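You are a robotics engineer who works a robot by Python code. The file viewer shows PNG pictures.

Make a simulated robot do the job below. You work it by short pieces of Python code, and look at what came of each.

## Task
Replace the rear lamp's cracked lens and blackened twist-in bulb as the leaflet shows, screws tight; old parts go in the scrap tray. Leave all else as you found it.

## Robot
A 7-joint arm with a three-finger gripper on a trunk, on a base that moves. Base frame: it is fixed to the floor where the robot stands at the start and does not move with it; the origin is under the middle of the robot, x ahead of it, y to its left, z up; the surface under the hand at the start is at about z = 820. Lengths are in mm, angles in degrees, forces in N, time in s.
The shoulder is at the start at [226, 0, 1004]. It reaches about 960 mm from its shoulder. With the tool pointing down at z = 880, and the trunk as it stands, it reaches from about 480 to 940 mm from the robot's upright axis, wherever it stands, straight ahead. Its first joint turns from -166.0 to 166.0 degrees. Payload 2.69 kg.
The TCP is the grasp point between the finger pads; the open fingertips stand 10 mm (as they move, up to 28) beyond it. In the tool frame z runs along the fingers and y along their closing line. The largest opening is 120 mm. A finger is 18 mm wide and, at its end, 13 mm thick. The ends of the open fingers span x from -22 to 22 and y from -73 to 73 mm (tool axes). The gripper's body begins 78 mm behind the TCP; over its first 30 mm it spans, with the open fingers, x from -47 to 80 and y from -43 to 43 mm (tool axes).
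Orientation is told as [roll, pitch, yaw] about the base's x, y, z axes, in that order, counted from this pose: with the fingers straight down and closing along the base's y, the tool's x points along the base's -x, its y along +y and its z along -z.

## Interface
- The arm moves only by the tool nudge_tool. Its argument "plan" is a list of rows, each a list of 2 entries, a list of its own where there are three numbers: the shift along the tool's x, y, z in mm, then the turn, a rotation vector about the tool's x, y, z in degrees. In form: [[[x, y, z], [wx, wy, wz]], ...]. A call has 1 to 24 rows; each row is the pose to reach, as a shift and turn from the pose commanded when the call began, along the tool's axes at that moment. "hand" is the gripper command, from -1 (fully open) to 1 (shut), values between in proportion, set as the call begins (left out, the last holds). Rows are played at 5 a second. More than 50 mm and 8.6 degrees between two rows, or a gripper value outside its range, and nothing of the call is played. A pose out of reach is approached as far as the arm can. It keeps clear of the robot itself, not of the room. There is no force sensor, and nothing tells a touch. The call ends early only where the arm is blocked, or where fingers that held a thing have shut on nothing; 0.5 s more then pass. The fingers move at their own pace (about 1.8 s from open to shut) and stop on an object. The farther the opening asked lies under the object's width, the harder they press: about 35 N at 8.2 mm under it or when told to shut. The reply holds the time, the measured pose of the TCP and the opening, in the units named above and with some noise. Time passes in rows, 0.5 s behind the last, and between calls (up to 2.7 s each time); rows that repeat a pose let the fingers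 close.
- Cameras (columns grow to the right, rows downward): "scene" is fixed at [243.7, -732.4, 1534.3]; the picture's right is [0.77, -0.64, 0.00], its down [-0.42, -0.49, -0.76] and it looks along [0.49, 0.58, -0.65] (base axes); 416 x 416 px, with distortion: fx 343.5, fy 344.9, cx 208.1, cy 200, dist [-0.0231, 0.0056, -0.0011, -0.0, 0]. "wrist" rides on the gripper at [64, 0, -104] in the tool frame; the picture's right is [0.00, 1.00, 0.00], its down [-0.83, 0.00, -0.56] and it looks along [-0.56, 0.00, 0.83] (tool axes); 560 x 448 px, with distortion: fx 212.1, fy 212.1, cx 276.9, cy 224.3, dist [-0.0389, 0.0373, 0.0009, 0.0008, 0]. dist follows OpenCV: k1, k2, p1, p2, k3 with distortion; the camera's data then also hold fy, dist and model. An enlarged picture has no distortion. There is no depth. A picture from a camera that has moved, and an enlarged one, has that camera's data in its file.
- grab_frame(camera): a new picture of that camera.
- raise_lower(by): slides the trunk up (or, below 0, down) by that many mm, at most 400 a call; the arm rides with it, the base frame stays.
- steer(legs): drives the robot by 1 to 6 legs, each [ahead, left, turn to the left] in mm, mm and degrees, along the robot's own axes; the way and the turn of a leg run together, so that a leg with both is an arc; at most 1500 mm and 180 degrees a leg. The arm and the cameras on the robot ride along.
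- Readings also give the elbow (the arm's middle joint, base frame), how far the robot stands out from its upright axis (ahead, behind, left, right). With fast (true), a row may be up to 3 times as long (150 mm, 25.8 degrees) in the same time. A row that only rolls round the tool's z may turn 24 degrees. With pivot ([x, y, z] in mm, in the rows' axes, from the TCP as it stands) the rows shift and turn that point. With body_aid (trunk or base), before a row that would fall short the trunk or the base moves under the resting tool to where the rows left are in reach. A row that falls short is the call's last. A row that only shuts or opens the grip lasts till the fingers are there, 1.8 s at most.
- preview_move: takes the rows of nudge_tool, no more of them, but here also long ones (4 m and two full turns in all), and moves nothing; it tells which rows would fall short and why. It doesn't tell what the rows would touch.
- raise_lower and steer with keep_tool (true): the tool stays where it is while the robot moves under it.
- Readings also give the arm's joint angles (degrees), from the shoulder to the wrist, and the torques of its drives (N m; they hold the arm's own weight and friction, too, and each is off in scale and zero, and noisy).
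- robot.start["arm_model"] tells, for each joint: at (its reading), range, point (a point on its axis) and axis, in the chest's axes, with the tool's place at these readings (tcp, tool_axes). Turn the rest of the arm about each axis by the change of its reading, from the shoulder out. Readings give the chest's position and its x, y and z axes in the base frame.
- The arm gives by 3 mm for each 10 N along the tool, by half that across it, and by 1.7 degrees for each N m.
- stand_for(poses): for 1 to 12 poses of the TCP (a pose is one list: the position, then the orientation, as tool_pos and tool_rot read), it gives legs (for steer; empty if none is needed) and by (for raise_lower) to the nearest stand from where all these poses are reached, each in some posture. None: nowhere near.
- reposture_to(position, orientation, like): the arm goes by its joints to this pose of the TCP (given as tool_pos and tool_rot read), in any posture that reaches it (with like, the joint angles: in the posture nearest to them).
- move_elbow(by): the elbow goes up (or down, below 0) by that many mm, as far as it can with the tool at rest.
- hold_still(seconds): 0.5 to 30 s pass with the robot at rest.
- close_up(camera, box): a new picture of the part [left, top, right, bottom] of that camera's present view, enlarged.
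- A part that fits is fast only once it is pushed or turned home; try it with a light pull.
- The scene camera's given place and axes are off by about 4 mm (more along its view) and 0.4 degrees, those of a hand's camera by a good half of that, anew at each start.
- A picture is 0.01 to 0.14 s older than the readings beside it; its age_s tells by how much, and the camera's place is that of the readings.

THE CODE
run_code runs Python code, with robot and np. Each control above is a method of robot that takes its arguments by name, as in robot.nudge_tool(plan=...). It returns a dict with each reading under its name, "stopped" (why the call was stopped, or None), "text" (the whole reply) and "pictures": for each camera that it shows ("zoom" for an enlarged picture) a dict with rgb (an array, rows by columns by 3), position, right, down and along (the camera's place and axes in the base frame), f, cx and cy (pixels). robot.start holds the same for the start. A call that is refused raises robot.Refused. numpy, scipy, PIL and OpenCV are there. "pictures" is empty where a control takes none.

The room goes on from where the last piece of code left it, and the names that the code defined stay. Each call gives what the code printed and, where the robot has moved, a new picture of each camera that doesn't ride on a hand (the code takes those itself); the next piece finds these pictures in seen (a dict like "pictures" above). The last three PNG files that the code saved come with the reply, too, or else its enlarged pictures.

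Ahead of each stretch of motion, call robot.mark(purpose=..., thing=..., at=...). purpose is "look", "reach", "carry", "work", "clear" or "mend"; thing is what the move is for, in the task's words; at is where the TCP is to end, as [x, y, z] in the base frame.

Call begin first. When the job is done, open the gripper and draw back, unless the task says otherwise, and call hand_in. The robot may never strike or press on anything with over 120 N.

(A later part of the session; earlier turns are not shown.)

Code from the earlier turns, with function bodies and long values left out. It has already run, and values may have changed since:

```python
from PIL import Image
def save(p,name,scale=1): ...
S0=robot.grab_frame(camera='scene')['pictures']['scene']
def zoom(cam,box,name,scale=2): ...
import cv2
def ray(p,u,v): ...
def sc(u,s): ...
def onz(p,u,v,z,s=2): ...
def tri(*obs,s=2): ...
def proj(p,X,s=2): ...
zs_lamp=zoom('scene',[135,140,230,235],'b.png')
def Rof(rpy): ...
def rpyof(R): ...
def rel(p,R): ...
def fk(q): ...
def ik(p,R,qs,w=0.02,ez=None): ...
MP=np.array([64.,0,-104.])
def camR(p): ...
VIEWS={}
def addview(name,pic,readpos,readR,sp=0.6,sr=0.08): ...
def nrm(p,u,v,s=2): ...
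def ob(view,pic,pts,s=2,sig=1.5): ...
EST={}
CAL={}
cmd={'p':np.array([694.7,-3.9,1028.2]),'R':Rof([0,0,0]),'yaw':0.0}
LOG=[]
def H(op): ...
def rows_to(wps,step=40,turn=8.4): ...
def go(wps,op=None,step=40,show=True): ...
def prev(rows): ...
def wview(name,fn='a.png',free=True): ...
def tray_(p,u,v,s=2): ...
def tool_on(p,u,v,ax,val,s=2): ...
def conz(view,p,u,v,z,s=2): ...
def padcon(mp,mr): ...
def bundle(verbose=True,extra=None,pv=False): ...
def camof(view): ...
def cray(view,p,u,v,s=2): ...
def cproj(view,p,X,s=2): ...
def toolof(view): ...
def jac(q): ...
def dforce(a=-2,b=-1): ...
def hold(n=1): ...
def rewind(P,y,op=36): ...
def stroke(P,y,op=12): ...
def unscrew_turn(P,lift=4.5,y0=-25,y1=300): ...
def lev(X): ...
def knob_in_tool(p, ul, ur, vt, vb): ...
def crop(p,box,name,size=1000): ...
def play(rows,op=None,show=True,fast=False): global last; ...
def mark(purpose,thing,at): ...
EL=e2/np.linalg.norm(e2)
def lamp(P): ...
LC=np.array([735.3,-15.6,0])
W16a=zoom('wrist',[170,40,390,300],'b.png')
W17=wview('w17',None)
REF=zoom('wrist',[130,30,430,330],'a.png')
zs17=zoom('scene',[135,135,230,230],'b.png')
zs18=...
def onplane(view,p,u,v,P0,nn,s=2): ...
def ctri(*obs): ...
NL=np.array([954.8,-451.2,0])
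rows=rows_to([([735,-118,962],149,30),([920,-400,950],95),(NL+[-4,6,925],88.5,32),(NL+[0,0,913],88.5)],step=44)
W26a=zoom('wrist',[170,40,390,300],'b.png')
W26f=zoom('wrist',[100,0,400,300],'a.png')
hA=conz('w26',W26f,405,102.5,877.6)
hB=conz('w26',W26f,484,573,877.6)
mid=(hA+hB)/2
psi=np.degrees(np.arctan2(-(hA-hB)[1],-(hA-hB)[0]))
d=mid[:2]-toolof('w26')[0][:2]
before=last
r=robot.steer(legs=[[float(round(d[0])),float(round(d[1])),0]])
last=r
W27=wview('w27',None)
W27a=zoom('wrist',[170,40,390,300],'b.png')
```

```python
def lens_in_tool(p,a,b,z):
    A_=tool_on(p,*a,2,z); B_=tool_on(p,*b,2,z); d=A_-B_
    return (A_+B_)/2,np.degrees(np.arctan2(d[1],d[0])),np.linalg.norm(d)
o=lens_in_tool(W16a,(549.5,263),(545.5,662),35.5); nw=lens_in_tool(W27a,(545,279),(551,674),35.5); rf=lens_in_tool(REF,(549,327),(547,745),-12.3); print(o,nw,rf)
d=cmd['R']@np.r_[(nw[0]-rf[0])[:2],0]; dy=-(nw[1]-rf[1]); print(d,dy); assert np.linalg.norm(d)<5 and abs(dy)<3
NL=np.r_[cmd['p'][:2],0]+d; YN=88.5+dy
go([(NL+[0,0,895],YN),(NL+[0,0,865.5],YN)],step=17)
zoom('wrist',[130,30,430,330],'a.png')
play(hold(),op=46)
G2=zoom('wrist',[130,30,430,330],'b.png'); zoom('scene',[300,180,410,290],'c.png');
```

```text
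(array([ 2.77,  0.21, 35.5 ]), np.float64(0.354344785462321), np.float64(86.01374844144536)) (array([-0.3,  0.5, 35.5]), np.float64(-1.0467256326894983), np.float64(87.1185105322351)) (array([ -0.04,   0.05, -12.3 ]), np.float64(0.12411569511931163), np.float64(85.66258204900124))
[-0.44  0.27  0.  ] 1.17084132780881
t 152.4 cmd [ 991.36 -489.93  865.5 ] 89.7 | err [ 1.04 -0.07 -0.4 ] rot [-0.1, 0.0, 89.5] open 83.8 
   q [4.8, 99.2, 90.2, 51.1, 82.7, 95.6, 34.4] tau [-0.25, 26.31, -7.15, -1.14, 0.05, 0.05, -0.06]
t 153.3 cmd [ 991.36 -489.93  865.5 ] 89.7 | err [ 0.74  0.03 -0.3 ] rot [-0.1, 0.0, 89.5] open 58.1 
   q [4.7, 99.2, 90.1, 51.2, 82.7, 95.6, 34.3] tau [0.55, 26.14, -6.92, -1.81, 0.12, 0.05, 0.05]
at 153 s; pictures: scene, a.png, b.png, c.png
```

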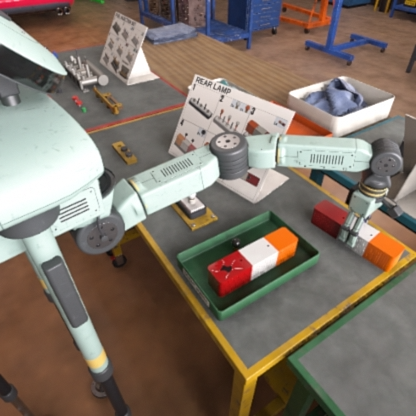

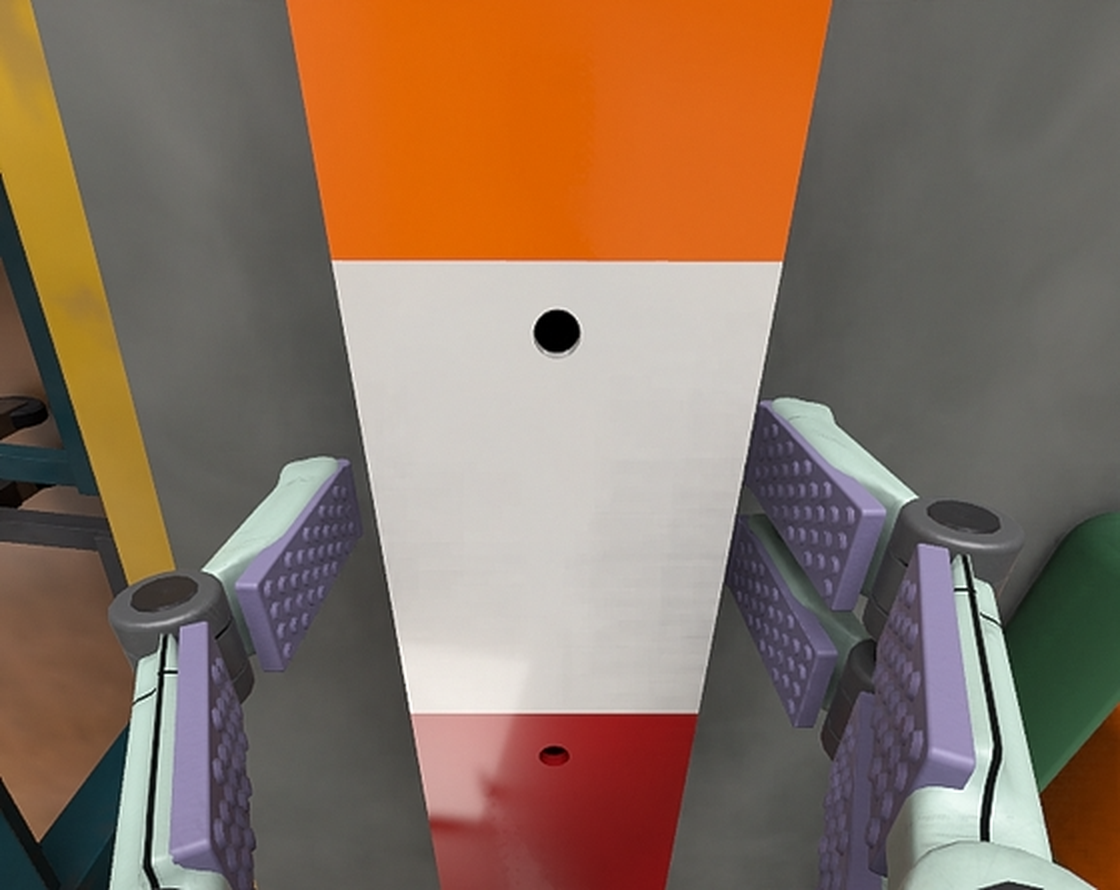

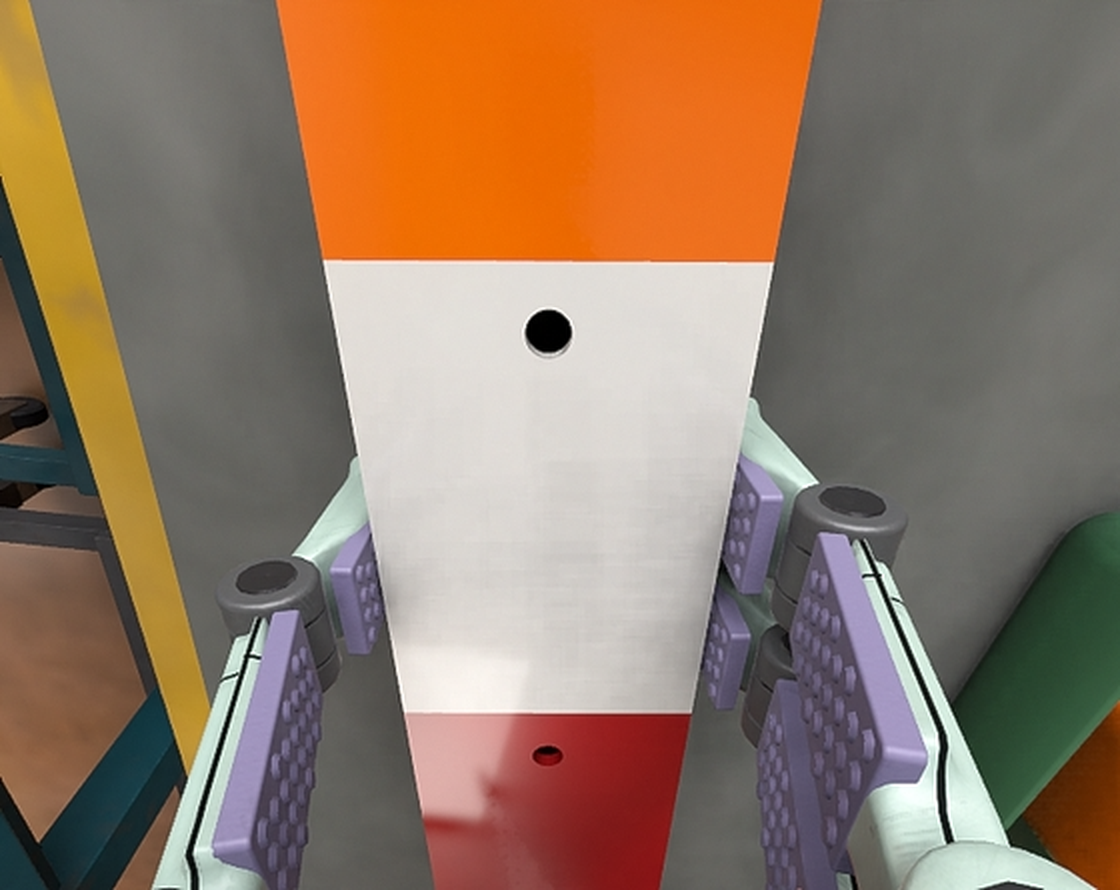

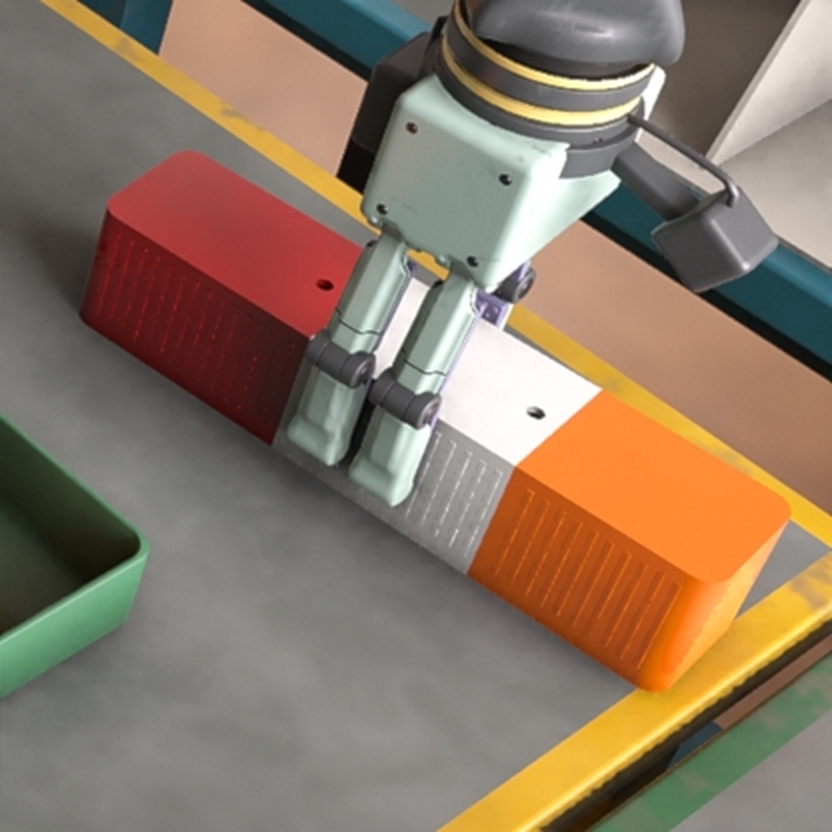

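```python
for z in (-13.5,-14,-14.5):
    print(lens_in_tool(G2,(549,333.5),(547.5,756),z),np.linalg.norm(tool_on(G2,323,260,2,z)-tool_on(G2,773,262.5,2,z)),np.linalg.norm(tool_on(G2,404,713,2,z)-tool_on(G2,690,714,2,z)))
print('ref',rf,np.linalg.norm(tool_on(REF,329,254,2,-12.3)-tool_on(REF,769,257.5,2,-12.3)),np.linalg.norm(tool_on(REF,406,702,2,-12.3)-tool_on(REF,687,703,2,-12.3)))
mark('carry','new lens',LC+[0,0,895])
rows=rows_to([(NL+[0,0,885],YN,10),(NL+[-8,6,935],YN+6,26),([925,-445,972],YN+31),([790,-340,982],YN+88),([742,-200,982],YN+138),([736,-55,982],262.8,32),(LC+[0,0,978],262.8,22)])
print(len(rows))
q=np.array(last['joint angles']); ch=np.array(last['chest position'])
for p,y in rows[::3]:
    q,e,el=ik(p-ch,Rof([0,0,y]),q,ez=120); print(p.round(0),round(y),q.round(0),(el+ch).round(0))
```

```text
(array([ -1.4 ,   0.11, -13.5 ]), np.float64(0.048420160308666985), np.float64(87.18589217184288)) 58.618803477793264 58.520488379541526
(array([ -1.05,   0.11, -14.  ]), np.float64(0.048420160308667), np.float64(86.7043988978592)) 58.29507496047882 58.19730281771401
(array([ -0.69,   0.11, -14.5 ]), np.float64(0.04842016030866698), np.float64(86.22290562387555)) 57.97134644316437 57.87411725588652
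ref (array([ -0.04,   0.05, -12.3 ]), np.float64(0.12411569511931163), np.float64(85.66258204900124)) 57.82128628089321 57.4614407297864
27
[ 991. -490.  875.] 90 [  7. 111. 114.  51.  58.  86.  38.] [ 748. -223. 1119.]
[ 983. -484.  935.] 96 [  5. 111. 102.  50.  67.  95.  30.] [ 747. -214. 1125.]
[ 925. -445.  972.] 121 [ -8. 109.  84.  71.  74. 102.  -7.] [ 754. -137. 1125.]
[ 867. -400.  976.] 145 [-19. 108.  77.  90.  71. 102. -40.] [ 746.  -71. 1124.]
[ 809. -355.  981.] 170 [-28. 108.  71. 105.  68. 103. -71.] [ 728.  -15. 1124.]
[ 774. -293.  982.] 194 [-40. 107.  66. 115.  64. 103. -96.] [ 694.   47. 1124.]
[ 750. -223.  982.] 219 [ -54.  107.   62.  123.   60.  102. -116.] [ 640.  108. 1124.]
[ 740. -142.  982.] 242 [ -69.  107.   61.  126.   59.  102. -126.] [ 564.  160. 1123.]
[736. -55. 982.] 263 [ -83.  107.   62.  124.   60.  102. -132.] [ 484.  187. 1123.]
at 153 s; pictures: none, as the robot has not moved
```

```python
LN=LC+0.5*EL; LN[2]=0
rows=rows_to([(NL+[0,0,880],YN,15),(NL+[-8,6,935],YN+14,29),([925,-445,972],YN+39),([790,-340,982],YN+89),([742,-200,982],YN+139),([736,-50,982],256.5,40),(LN+[0,0,977.6],262.8,20)])
print(len(rows)); play(rows)
zs28=zoom('scene',[135,135,230,230],'a.png'); W28=wview('w28',None); W28a=zoom('wrist',[130,30,430,330],'b.png')
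def shift(p1,p2,box):
    g=lambda p: cv2.cvtColor(p['rgb'].astype(np.uint8),cv2.COLOR_RGB2GRAY).astype(np.float32)
    a=g(p1)[box[1]:box[3],box[0]:box[2]]; m=14
    b=g(p2)[max(0,box[1]-m):box[3]+m,max(0,box[0]-m):box[2]+m]
    s=6; a=cv2.resize(a,None,fx=s,fy=s,interpolation=cv2.INTER_CUBIC); b=cv2.resize(b,None,fx=s,fy=s,interpolation=cv2.INTER_CUBIC)
    r=cv2.matchTemplate(b,a,cv2.TM_CCOEFF_NORMED); _,mx,_,l=cv2.minMaxLoc(r)
    return np.array([l[0]/s-min(m,box[0]),l[1]/s-min(m,box[1])])*2,round(mx,2)
print('shift vs old lens (2x px)',[shift(zs18,zs28,b) for b in [(55,2,80,30),(150,95,175,120),(295,135,318,160),(295,210,318,235),(200,98,216,110)]])
```

```text
24
t 158.6 cmd [735.36 -15.1  977.6 ] 262.8 | err [0.94 2.1  2.4 ] rot [-0.3, -0.1, -97.3] open 58.1 
   q [-89.8, 109.2, 64.5, 122.2, 59.6, 99.9, -122.2] tau [0.64, 14.27, -8.05, -4.31, 0.16, 0.11, -0.02]
shift vs old lens (2x px) [(array([ 5., -4.]), 0.9), (array([ -0.67, -11.  ]), 0.99), (array([ -1., -11.]), 1.0), (array([ -1.67, -10.  ]), 0.97), (array([ -1.  , -10.67]), 0.98)]
at 159 s; pictures: scene, a.png, b.png
```

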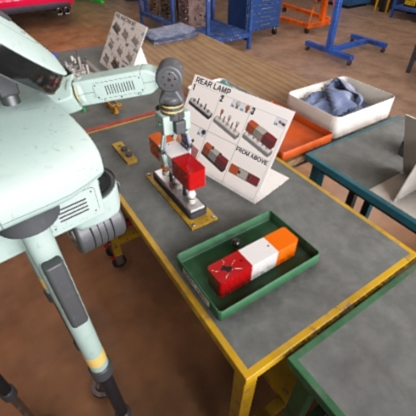

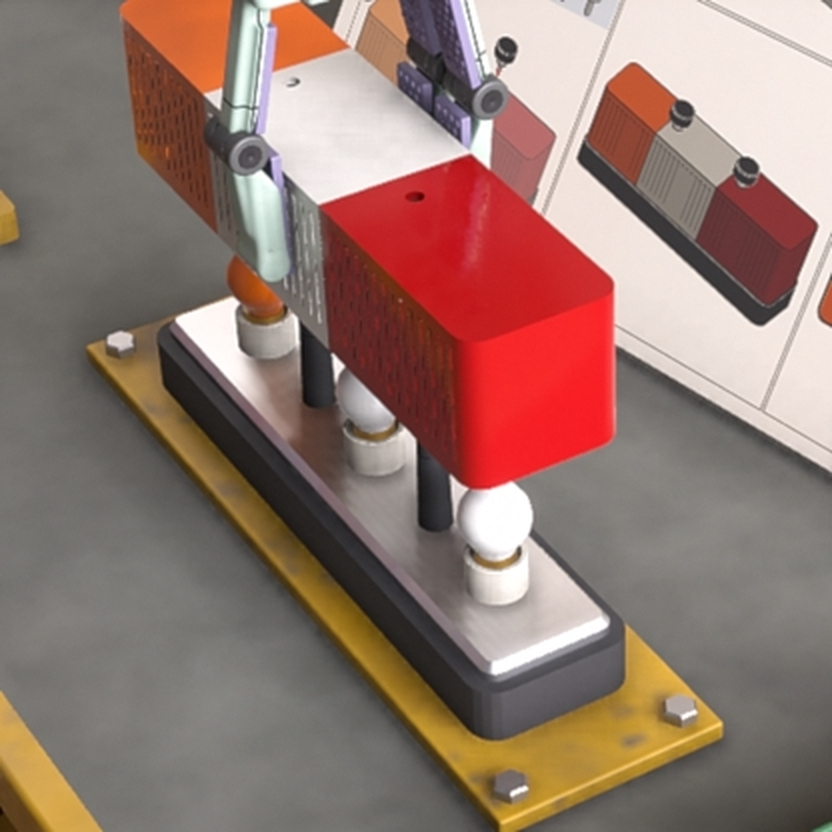

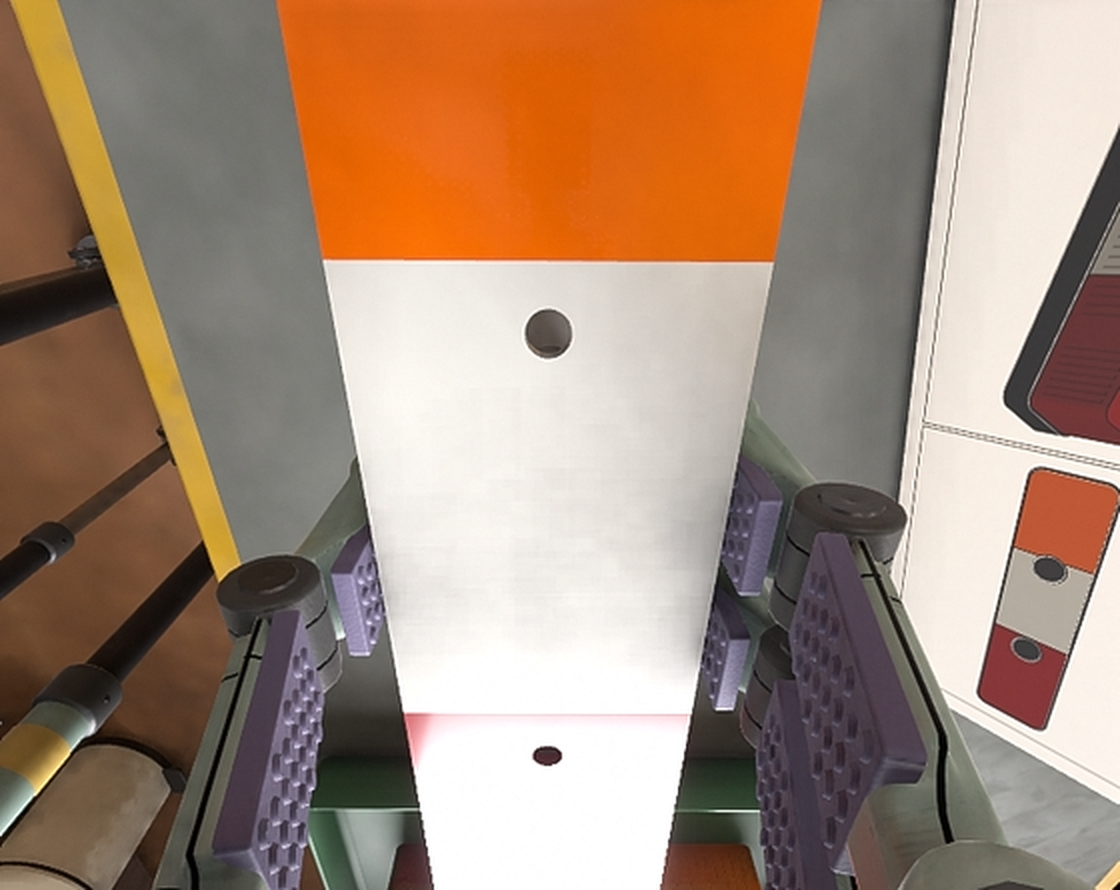

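```python
LN2=LN+[-0.5,-0.7,0]
go([(LN2+[0,0,920],262.9,20),(LN2+[0,0,908],262.9,8),(LN2+[0,0,905],262.9)])
zs29=zoom('scene',[135,140,230,235],'a.png'); W29=wview('w29',None); W29a=zoom('wrist',[130,30,430,330],'b.png'); print(W29['position']-cmd['R']@MP, W17['position']-cmd['R']@MP)
zs29b=zoom('scene',[135,135,230,230],'c.png')
print('shift vs old lens at +6 mm (2x px)',[shift(zs17,zs29b,b) for b in [(66,88,90,115),(160,195,182,215),(295,232,318,258),(125,68,150,88),(228,168,250,185)]])
im=np.concatenate([zs17['rgb'][40:400,50:340],zs29b['rgb'][40:400,50:340]],1); Image.fromarray(im.astype(np.uint8)).resize((1450,900),Image.LANCZOS).save('c.png')
```

```text
t 160.0 cmd [734.86 -15.8  905.  ] 262.9 | err [-0.16  0.7   2.4 ] rot [-0.3, 0.0, -97.3] open 58.1 
   q [-90.2, 105.1, 73.1, 128.6, 67.6, 93.4, -124.0] tau [0.49, 13.93, -8.5, -3.45, 0.15, -0.02, -0.05]
[736.89 -15.01 905.4 ] [736.39 -15.61 897.3 ]
shift vs old lens at +6 mm (2x px) [(array([ -1., -13.]), 0.97), (array([ -2.33, -14.  ]), 0.99), (array([ -1.67, -13.67]), 0.92), (array([-2., -9.]), 1.0), (array([ -1.67, -13.67]), 0.99)]
at 160 s; pictures: scene, a.png, b.png, c.png
```

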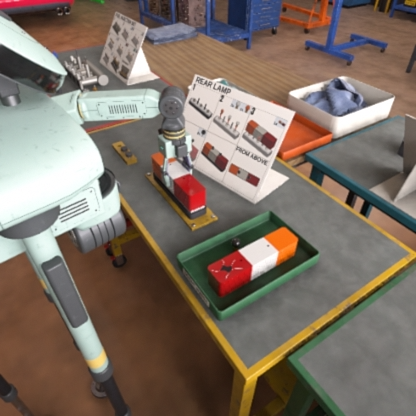

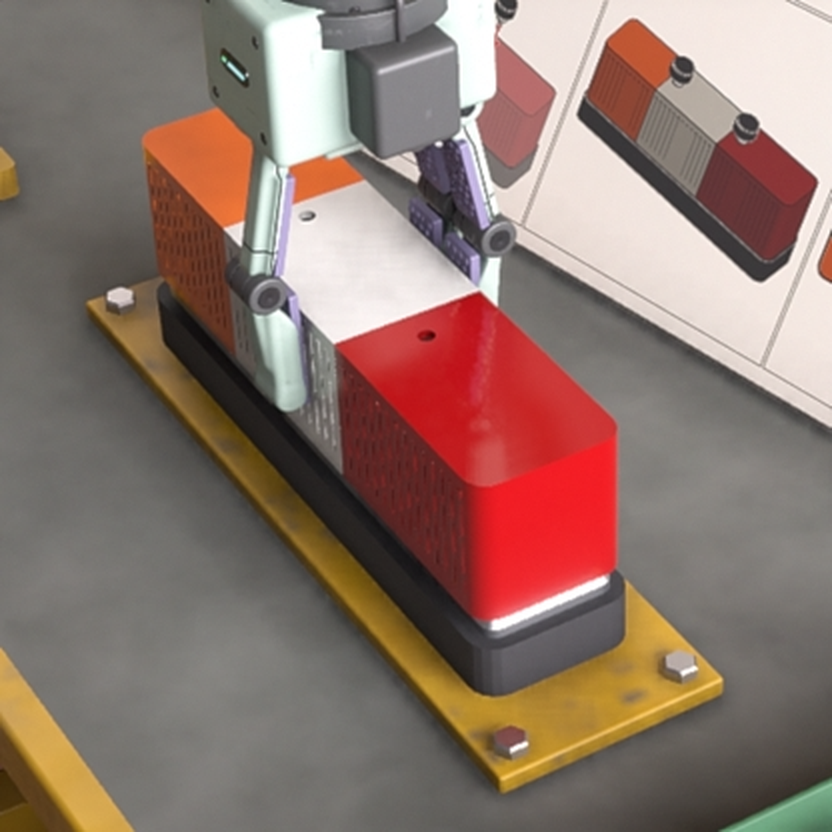

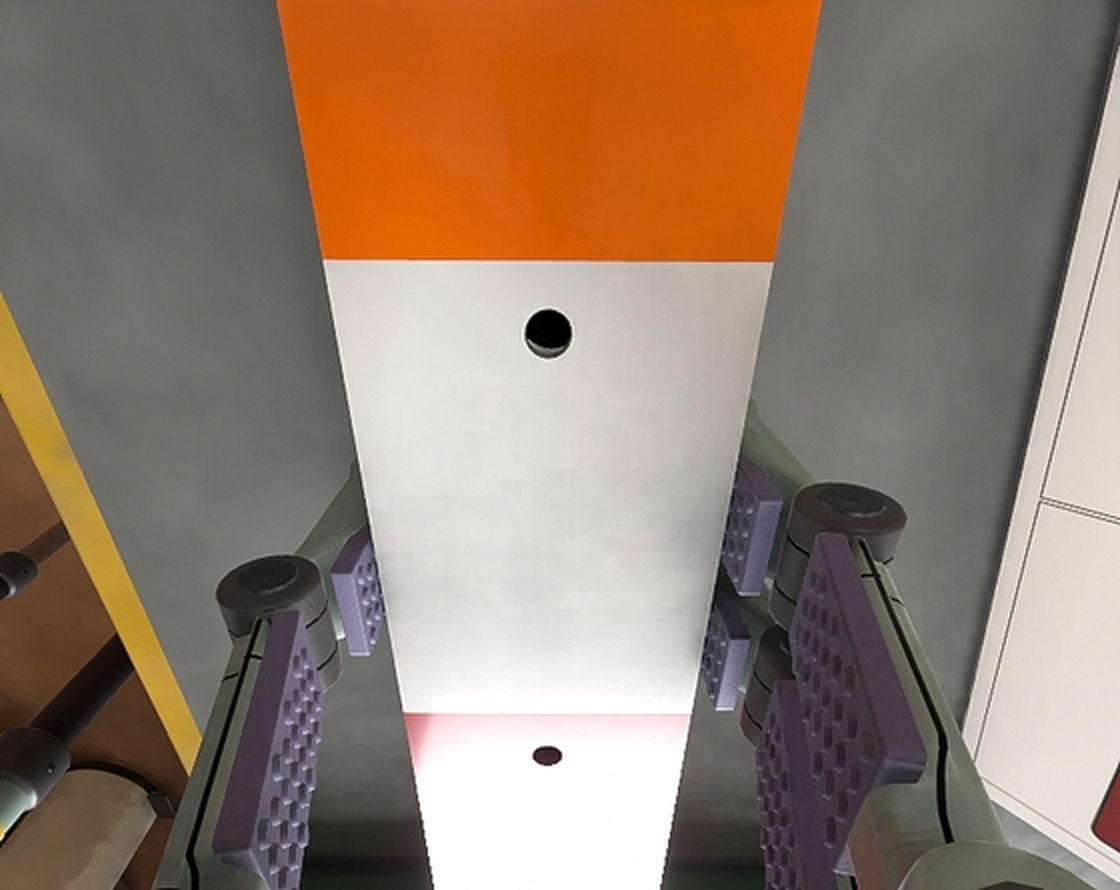

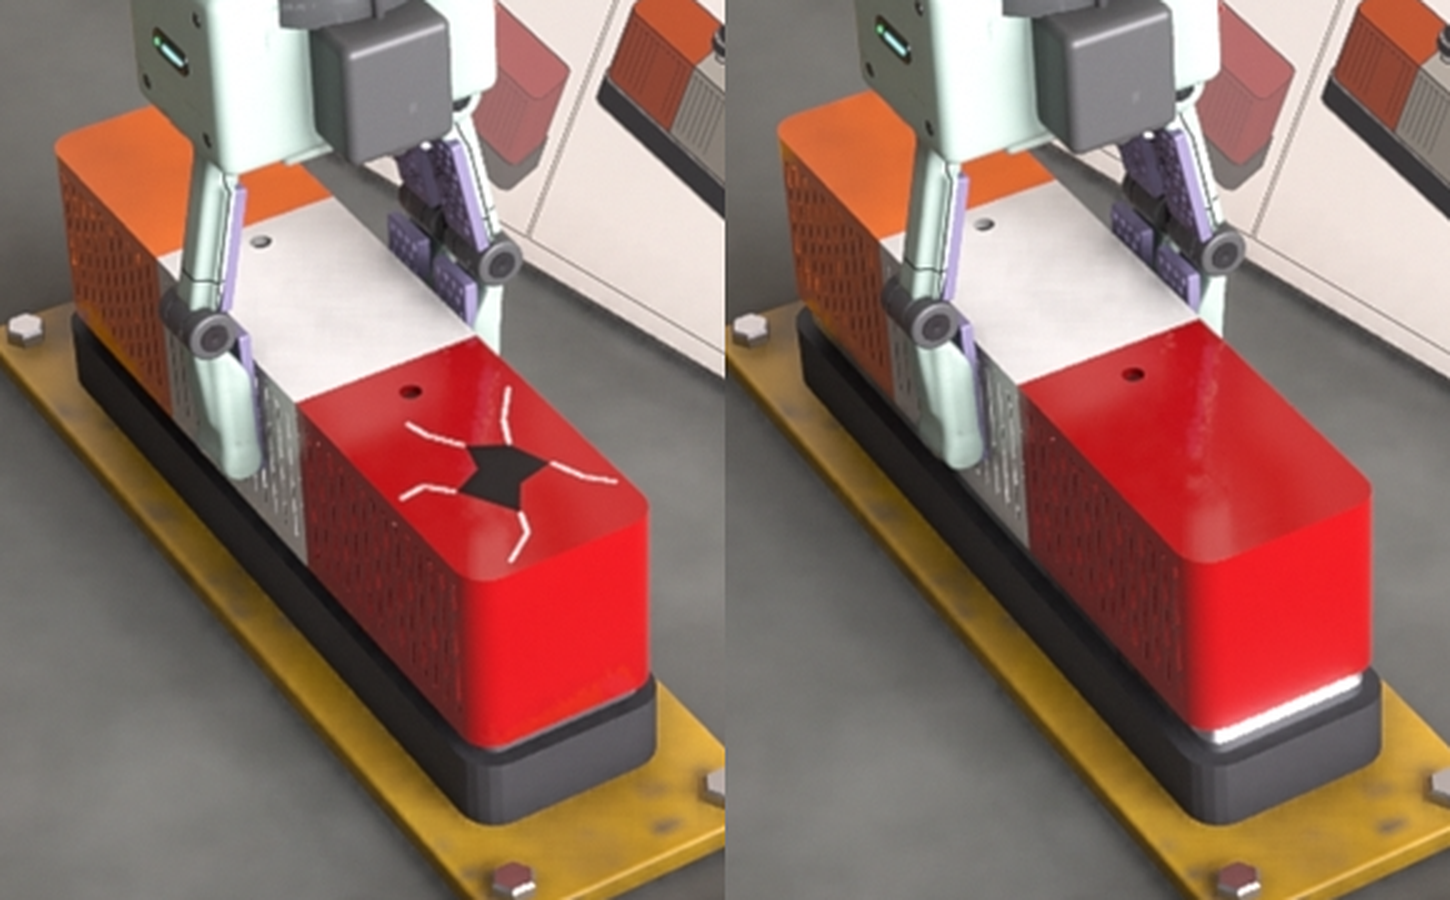

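```python
LN3=LN2+[0,-0.5,0]; n=len(LOG)-1
go([(LN3+[0,0,896],262.9)],step=3); F=dforce(n,-1); print(F)
if F[2]>-5:
    go([(LN3+[0,0,891.5],262.9)],step=2.5); print(dforce(n,-1))
zs30=zoom('scene',[135,140,230,235],'a.png'); W30a=zoom('wrist',[130,30,430,330],'b.png')
print('shift vs old lens as found',[shift(zs_lamp,zs30,b) for b in [(66,72,90,100),(162,178,182,196),(295,215,318,240),(228,150,250,168),(230,310,262,330)]])
```

```text
t 161.2 cmd [734.86 -16.3  896.  ] 262.9 | err [0.64 0.2  0.6 ] rot [-0.2, -0.1, -97.3] open 58.1 
   q [-90.1, 104.1, 74.1, 129.3, 68.9, 93.0, -124.5] tau [0.29, 14.22, -8.15, -3.6, 0.2, -0.11, -0.03]
[ 0.2   0.68 -0.6   0.02]
t 162.0 cmd [734.86 -16.3  891.5 ] 262.9 | err [1.14 1.5  3.5 ] rot [-0.1, 0.0, -97.2] open 58.1 
   q [-90.1, 104.1, 74.3, 129.4, 69.2, 92.8, -124.5] tau [0.52, 12.4, -4.88, -2.98, 0.38, -0.1, 0.1]
[  2.13   1.02 -11.95   0.02]
shift vs old lens as found [(array([-0.67,  0.33]), 0.97), (array([-0.67,  0.33]), 0.97), (array([-1.  ,  0.67]), 0.89), (array([26.33,  8.33]), 0.82), (array([-0.33,  0.33]), 1.0)]
at 162 s; pictures: scene, a.png, b.png
```

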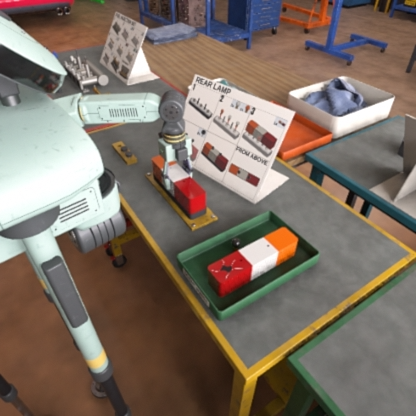

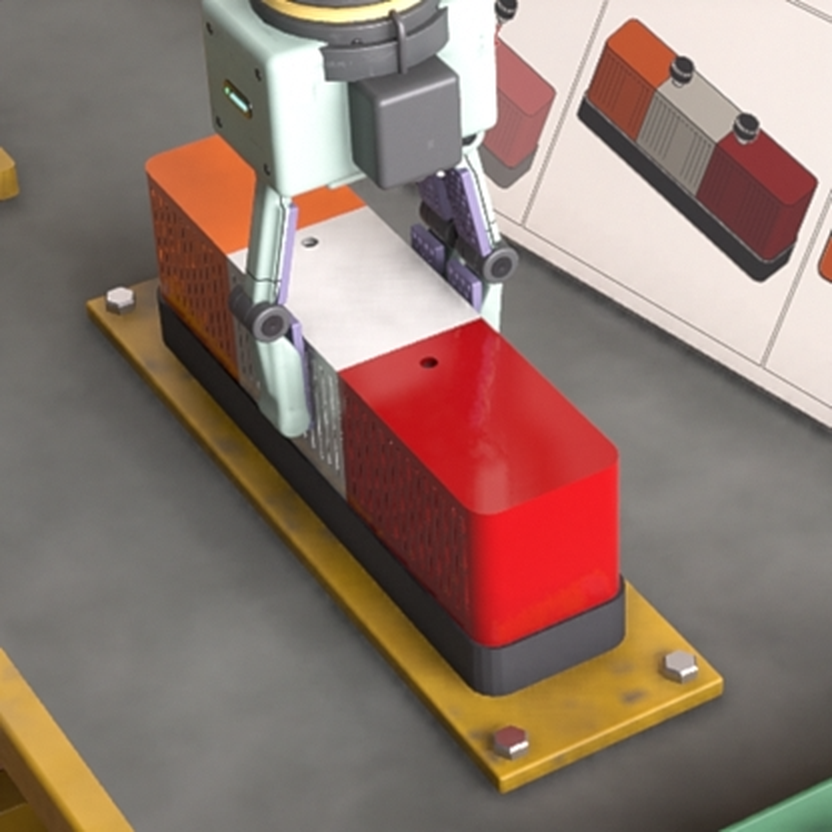

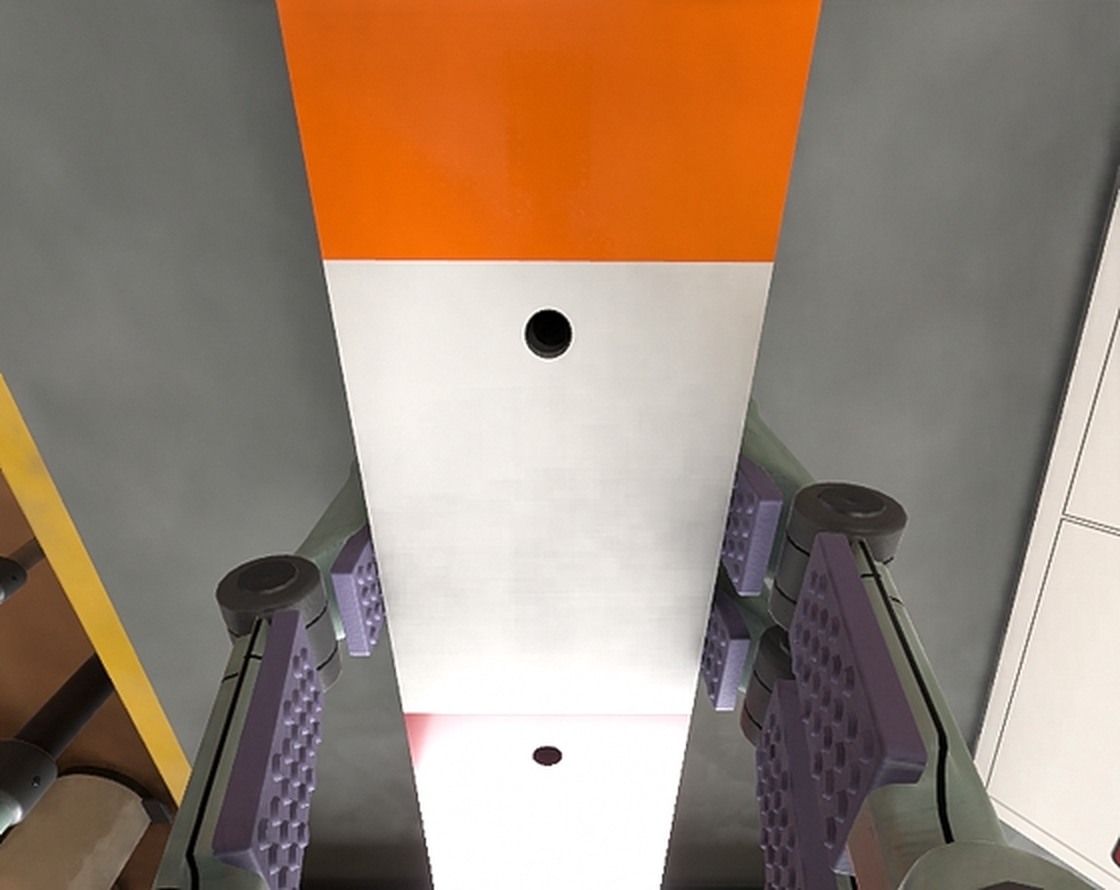

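```python
mark('clear','new lens',LN3+[0,0,948])
play(hold()+rows_to([(LN3+[0,0,915],262.9,12),(LN3+[0,0,948],262.9,18)]),op=78)
W31=wview('w31',None); W31a=zoom('wrist',[170,40,390,300],'a.png')
S1=np.array([721.2,269.0,0])
mark('reach','lens screw',S1+[0,0,863])
go([([736,15,960],263,32),([727,170,958],263),([722.5,245,922],263),(S1+[0,-3,902],263,30),(S1+[0,0,890],263)],op=39)
W32=wview('w32',None); W32b=zoom('wrist',[220,130,340,226],'b.png'); zoom('scene',[88,105,158,175],'c.png');
```

```text
t 163.9 cmd [734.86 -16.3  948.  ] 262.9 | err [-0.56  1.5  -0.3 ] rot [0.0, 0.0, -97.2] open 78.4 
   q [-90.5, 107.7, 67.6, 125.7, 62.6, 96.7, -123.3] tau [0.93, 13.74, -7.56, -3.83, 0.11, 0.06, -0.01]
t 166.6 cmd [721.2 269.  890. ] 263.0 | err [-0.8  1.8 -0.5] rot [-0.1, 0.0, -97.2] open 39.1 
   q [-103.1, 101.6, 82.7, 96.4, 77.6, 95.8, -77.4] tau [-0.11, 19.57, -9.97, -1.73, 0.16, -0.06, -0.06]
at 167 s; pictures: scene, a.png, b.png, c.png
```

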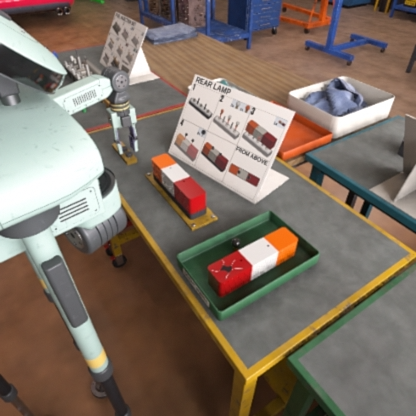

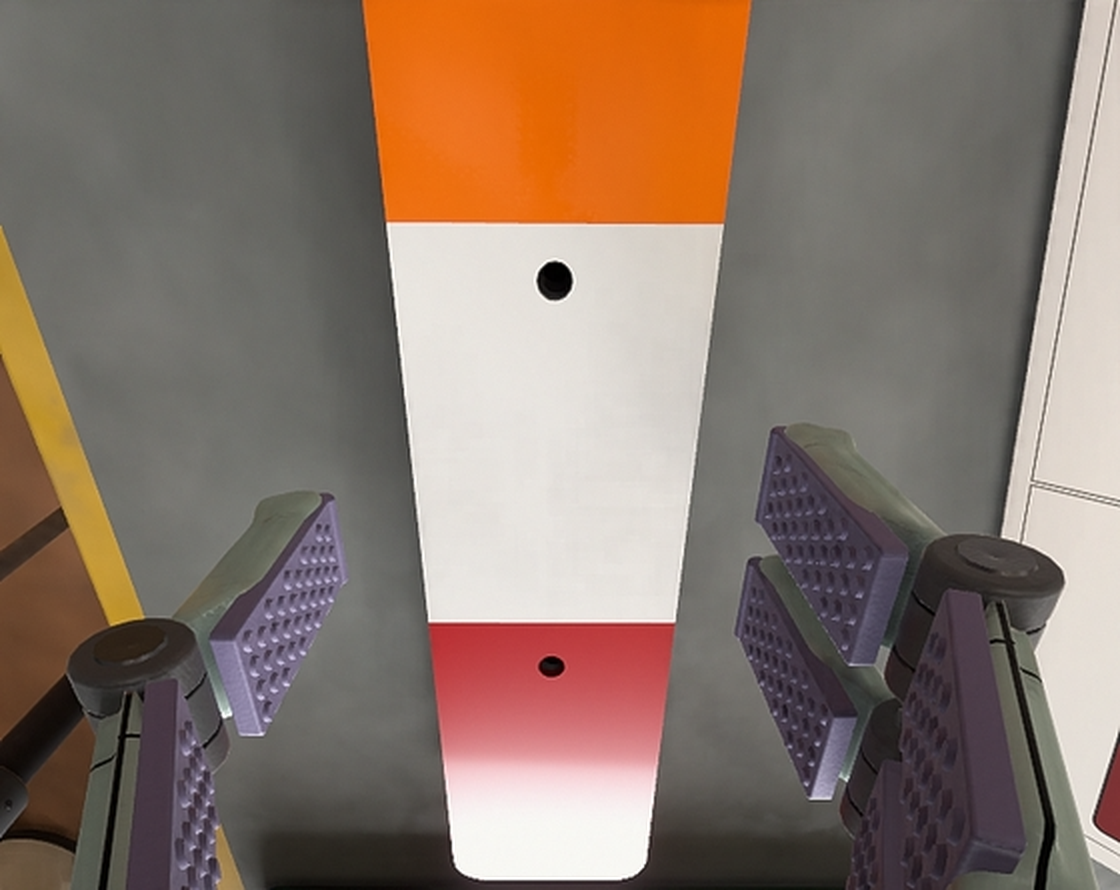

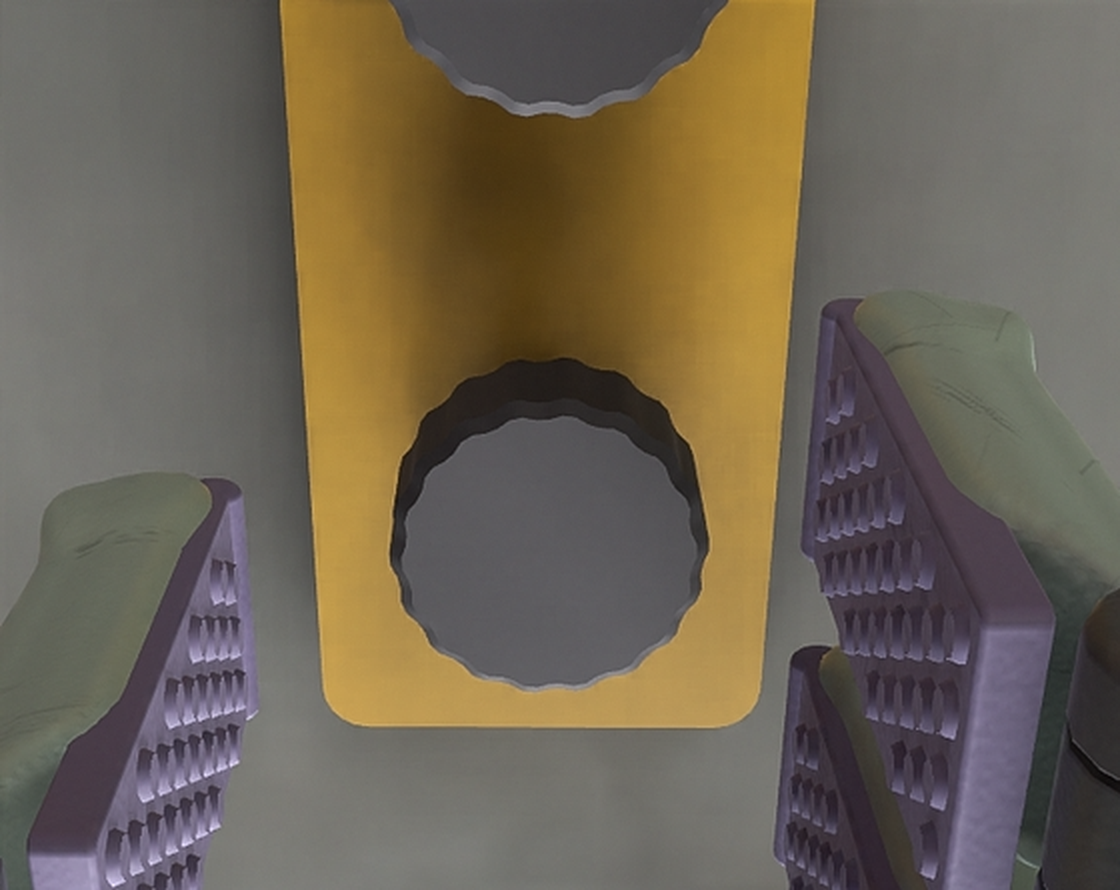

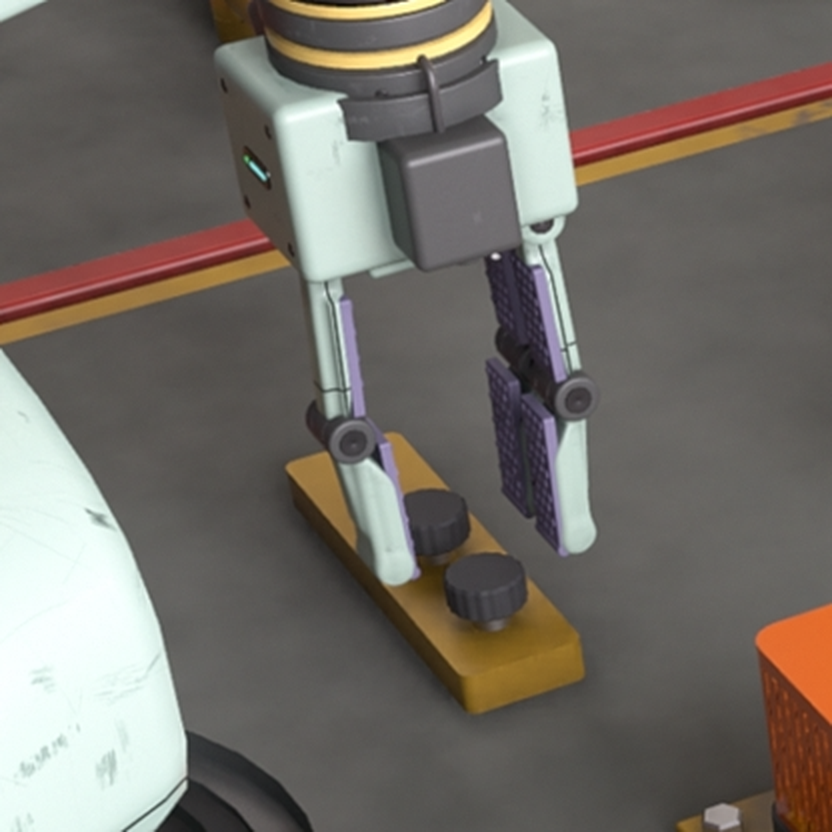

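```python
def kc(p,ul,ur,vt,vb,z):
    a=tool_on(p,(ul+ur)/2,vt,2,z); b=tool_on(p,(ul+ur)/2,vb,2,z); l=tool_on(p,ul,(vt+vb)/2,2,z); r=tool_on(p,ur,(vt+vb)/2,2,z)
    return np.array([(a+b)[0]/2,(l+r)[1]/2,0])
t=kc(W32b,404,697,416,686,38); d=cmd['R']@(t-[-1.2,0.55,0]); print(t,d); assert np.linalg.norm(d)<3
S1=S1+d
go([(S1+[0,0,863],263)],step=9.5)
zoom('wrist',[220,130,340,226],'a.png')
play(hold(),op=12)
B2=np.array([730.5,-57.6,0])
mark('carry','lens screw',B2+[0,0,940])
go([(S1+[0,0,880],263,9),(S1+[0,-3,905],263,26),([723,235,945],263),([727,140,985],263),([730,-30,985],263),(B2+[0,3,975],263,27),(B2+[0,0,969],263)],step=42)
W33=wview('w33',None); W33b=zoom('wrist',[220,130,340,226],'b.png'); zs33=zoom('scene',[145,135,215,205],'c.png'); crop(zs33,(170,180,290,300),'c.png')
```

```text
[-2.71  2.3   0.  ] [ 1.55 -1.71  0.  ]
t 167.5 cmd [722.75 267.29 863.  ] 263.0 | err [-0.15  0.81  1.3 ] rot [0.0, 0.0, -97.2] open 39.1 
   q [-103.1, 99.8, 84.7, 97.9, 79.5, 93.7, -78.3] tau [0.11, 19.11, -9.89, -1.69, 0.14, -0.05, -0.02]
t 168.5 cmd [722.75 267.29 863.  ] 263.0 | err [0.25 1.31 1.8 ] rot [0.0, 0.0, -97.2] open 24.0 
   q [-103.1, 99.8, 84.7, 97.7, 79.5, 93.8, -78.2] tau [-0.14, 18.82, -10.06, -1.96, 0.11, -0.11, 0.02]
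t 172.0 cmd [730.5 -57.6 969. ] 263.0 | err [ 1.6  0.3 -0.4] rot [0.0, 0.0, -97.2] open 24.0 
   q [-87.0, 111.7, 64.8, 126.5, 57.7, 95.5, -128.9] tau [0.29, 12.49, -7.77, -4.45, 0.18, 0.06, 0.04]
at 172 s; pictures: scene, a.png, b.png, c.png
```

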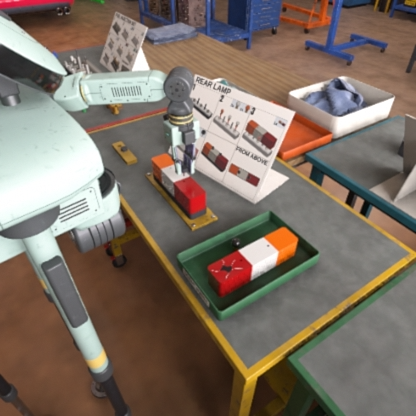

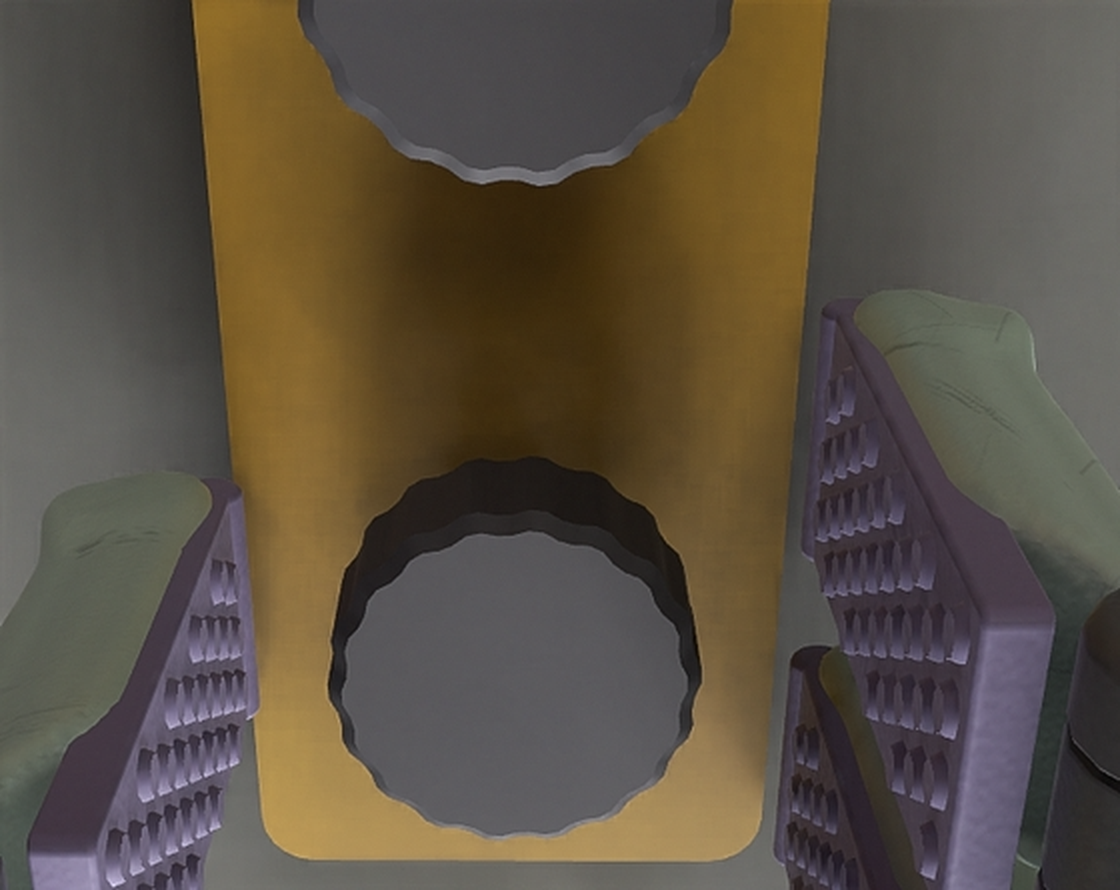

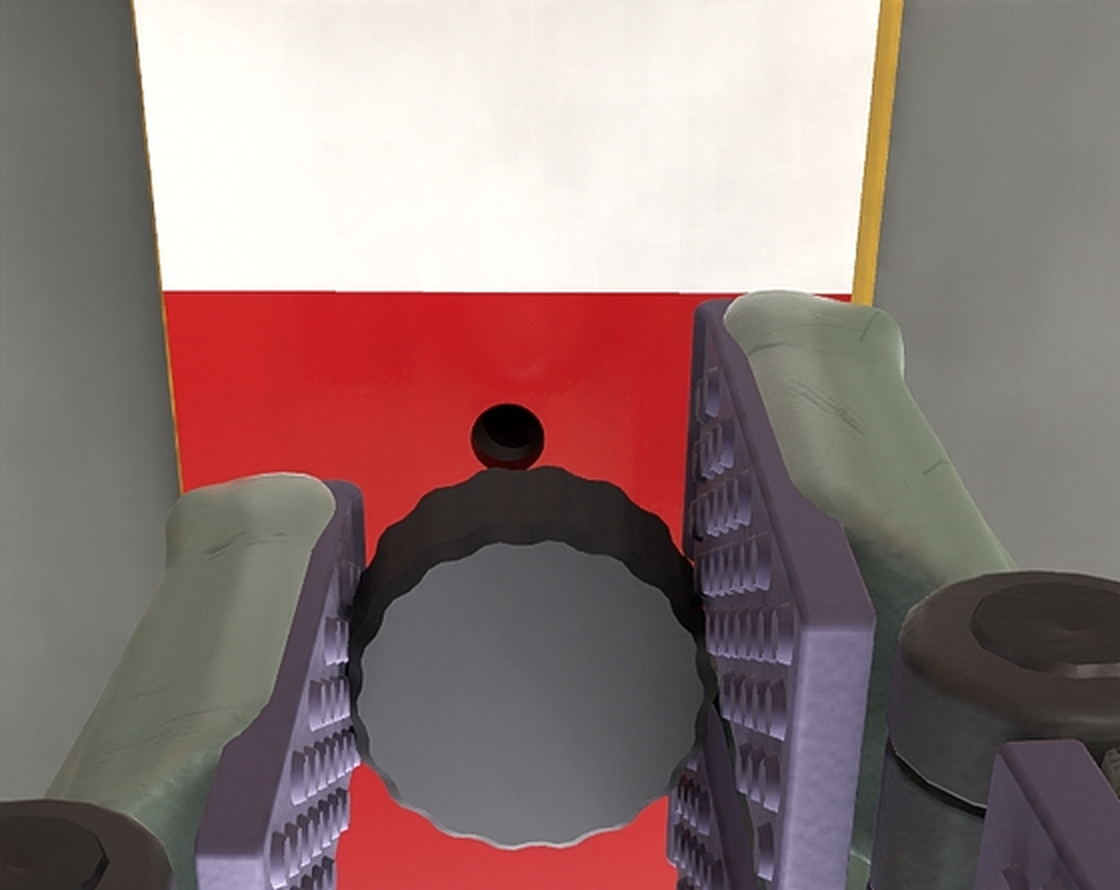

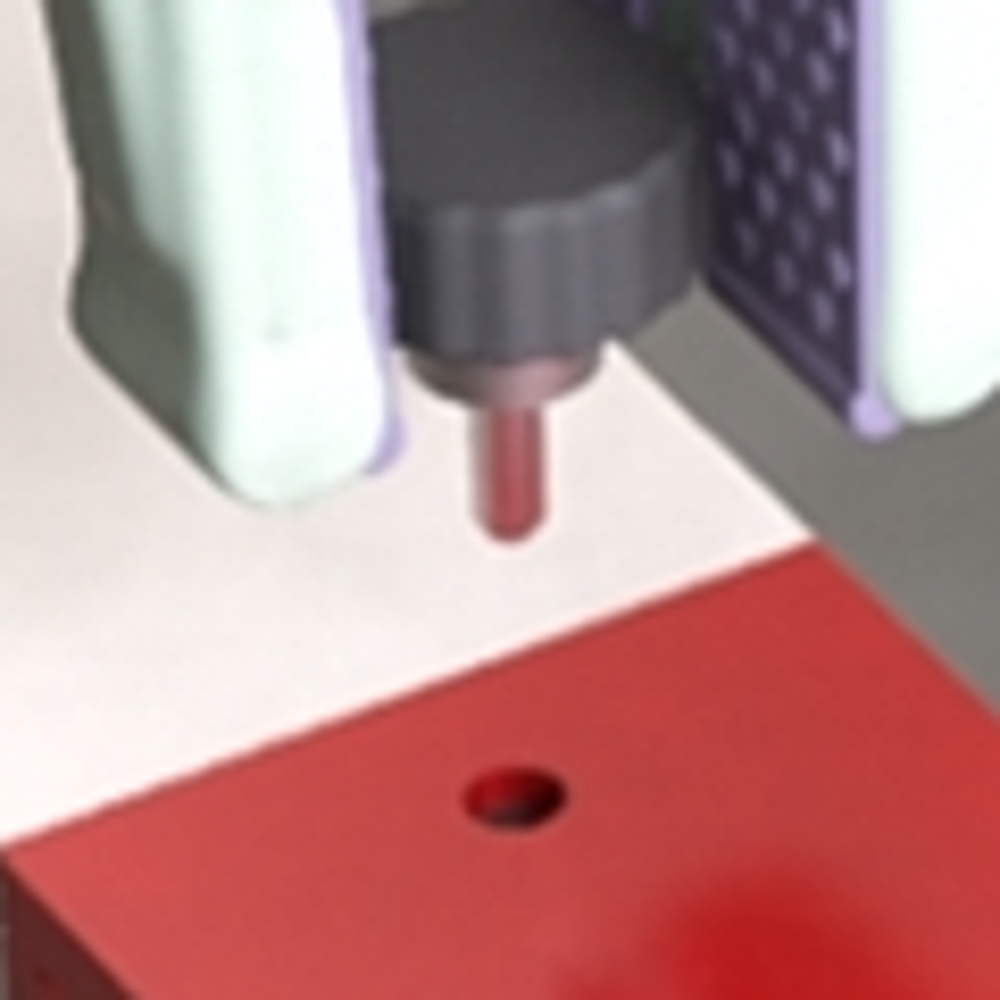

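```python
def depth_from_width(p,a,b,w=57.85):
    z=60.
    for i in range(4):
        ww=np.linalg.norm(tool_on(p,*a,2,z)-tool_on(p,*b,2,z)); z=(z-CAL['mp'][2])*w/ww+CAL['mp'][2]
    return z
z=depth_from_width(W33b,(163,290),(853,294)); h=tool_on(W33b,508,436.5,2,z); print(z,h,tool_on(W33b,508,436.5,2,59.6),'knob',kc(W33b,361,704,541,845,11.5))
print('vertical in scene',cproj('s',zs33,np.r_[EST['knobB'][:2],909.5])-cproj('s',zs33,np.r_[EST['knobB'][:2],928]))
h=tool_on(W33b,508,436.5,2,(z+59.6)/2)
d=cmd['R']@np.array([h[0]+1.1,h[1]-0.05,0]); print(d); assert np.linalg.norm(d)<3
B3=B2+0.8*d
go([(B3+[0,0,957],263,12),(B3+[0,0,953],263),(B3+[0,0,952],263)])
W34=wview('w34',None); W34b=zoom('wrist',[220,130,340,226],'b.png'); W34a=zoom('wrist',[170,40,390,300],'a.png'); zs34=zoom('scene',[145,135,215,205],'c.png'); crop(zs34,(170,180,290,300),'c.png')
```

```text
58.897667172800965 [-0.9  -1.24 58.9 ] [-1.18 -1.25 59.6 ] knob [-1.08  0.84  0.  ]
vertical in scene [ 3.05 58.98]
[-1.28  0.22  0.  ]
t 173.0 cmd [729.48 -57.43 952.  ] 263.0 | err [-0.58  0.53 -1.1 ] rot [0.0, 0.0, -97.2] open 24.0 
   q [-87.3, 110.8, 66.7, 128.3, 59.4, 94.0, -129.3] tau [-0.07, 12.25, -7.4, -4.26, 0.13, -0.07, 0.01]
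at 173 s; pictures: scene, b.png, a.png, c.png
```

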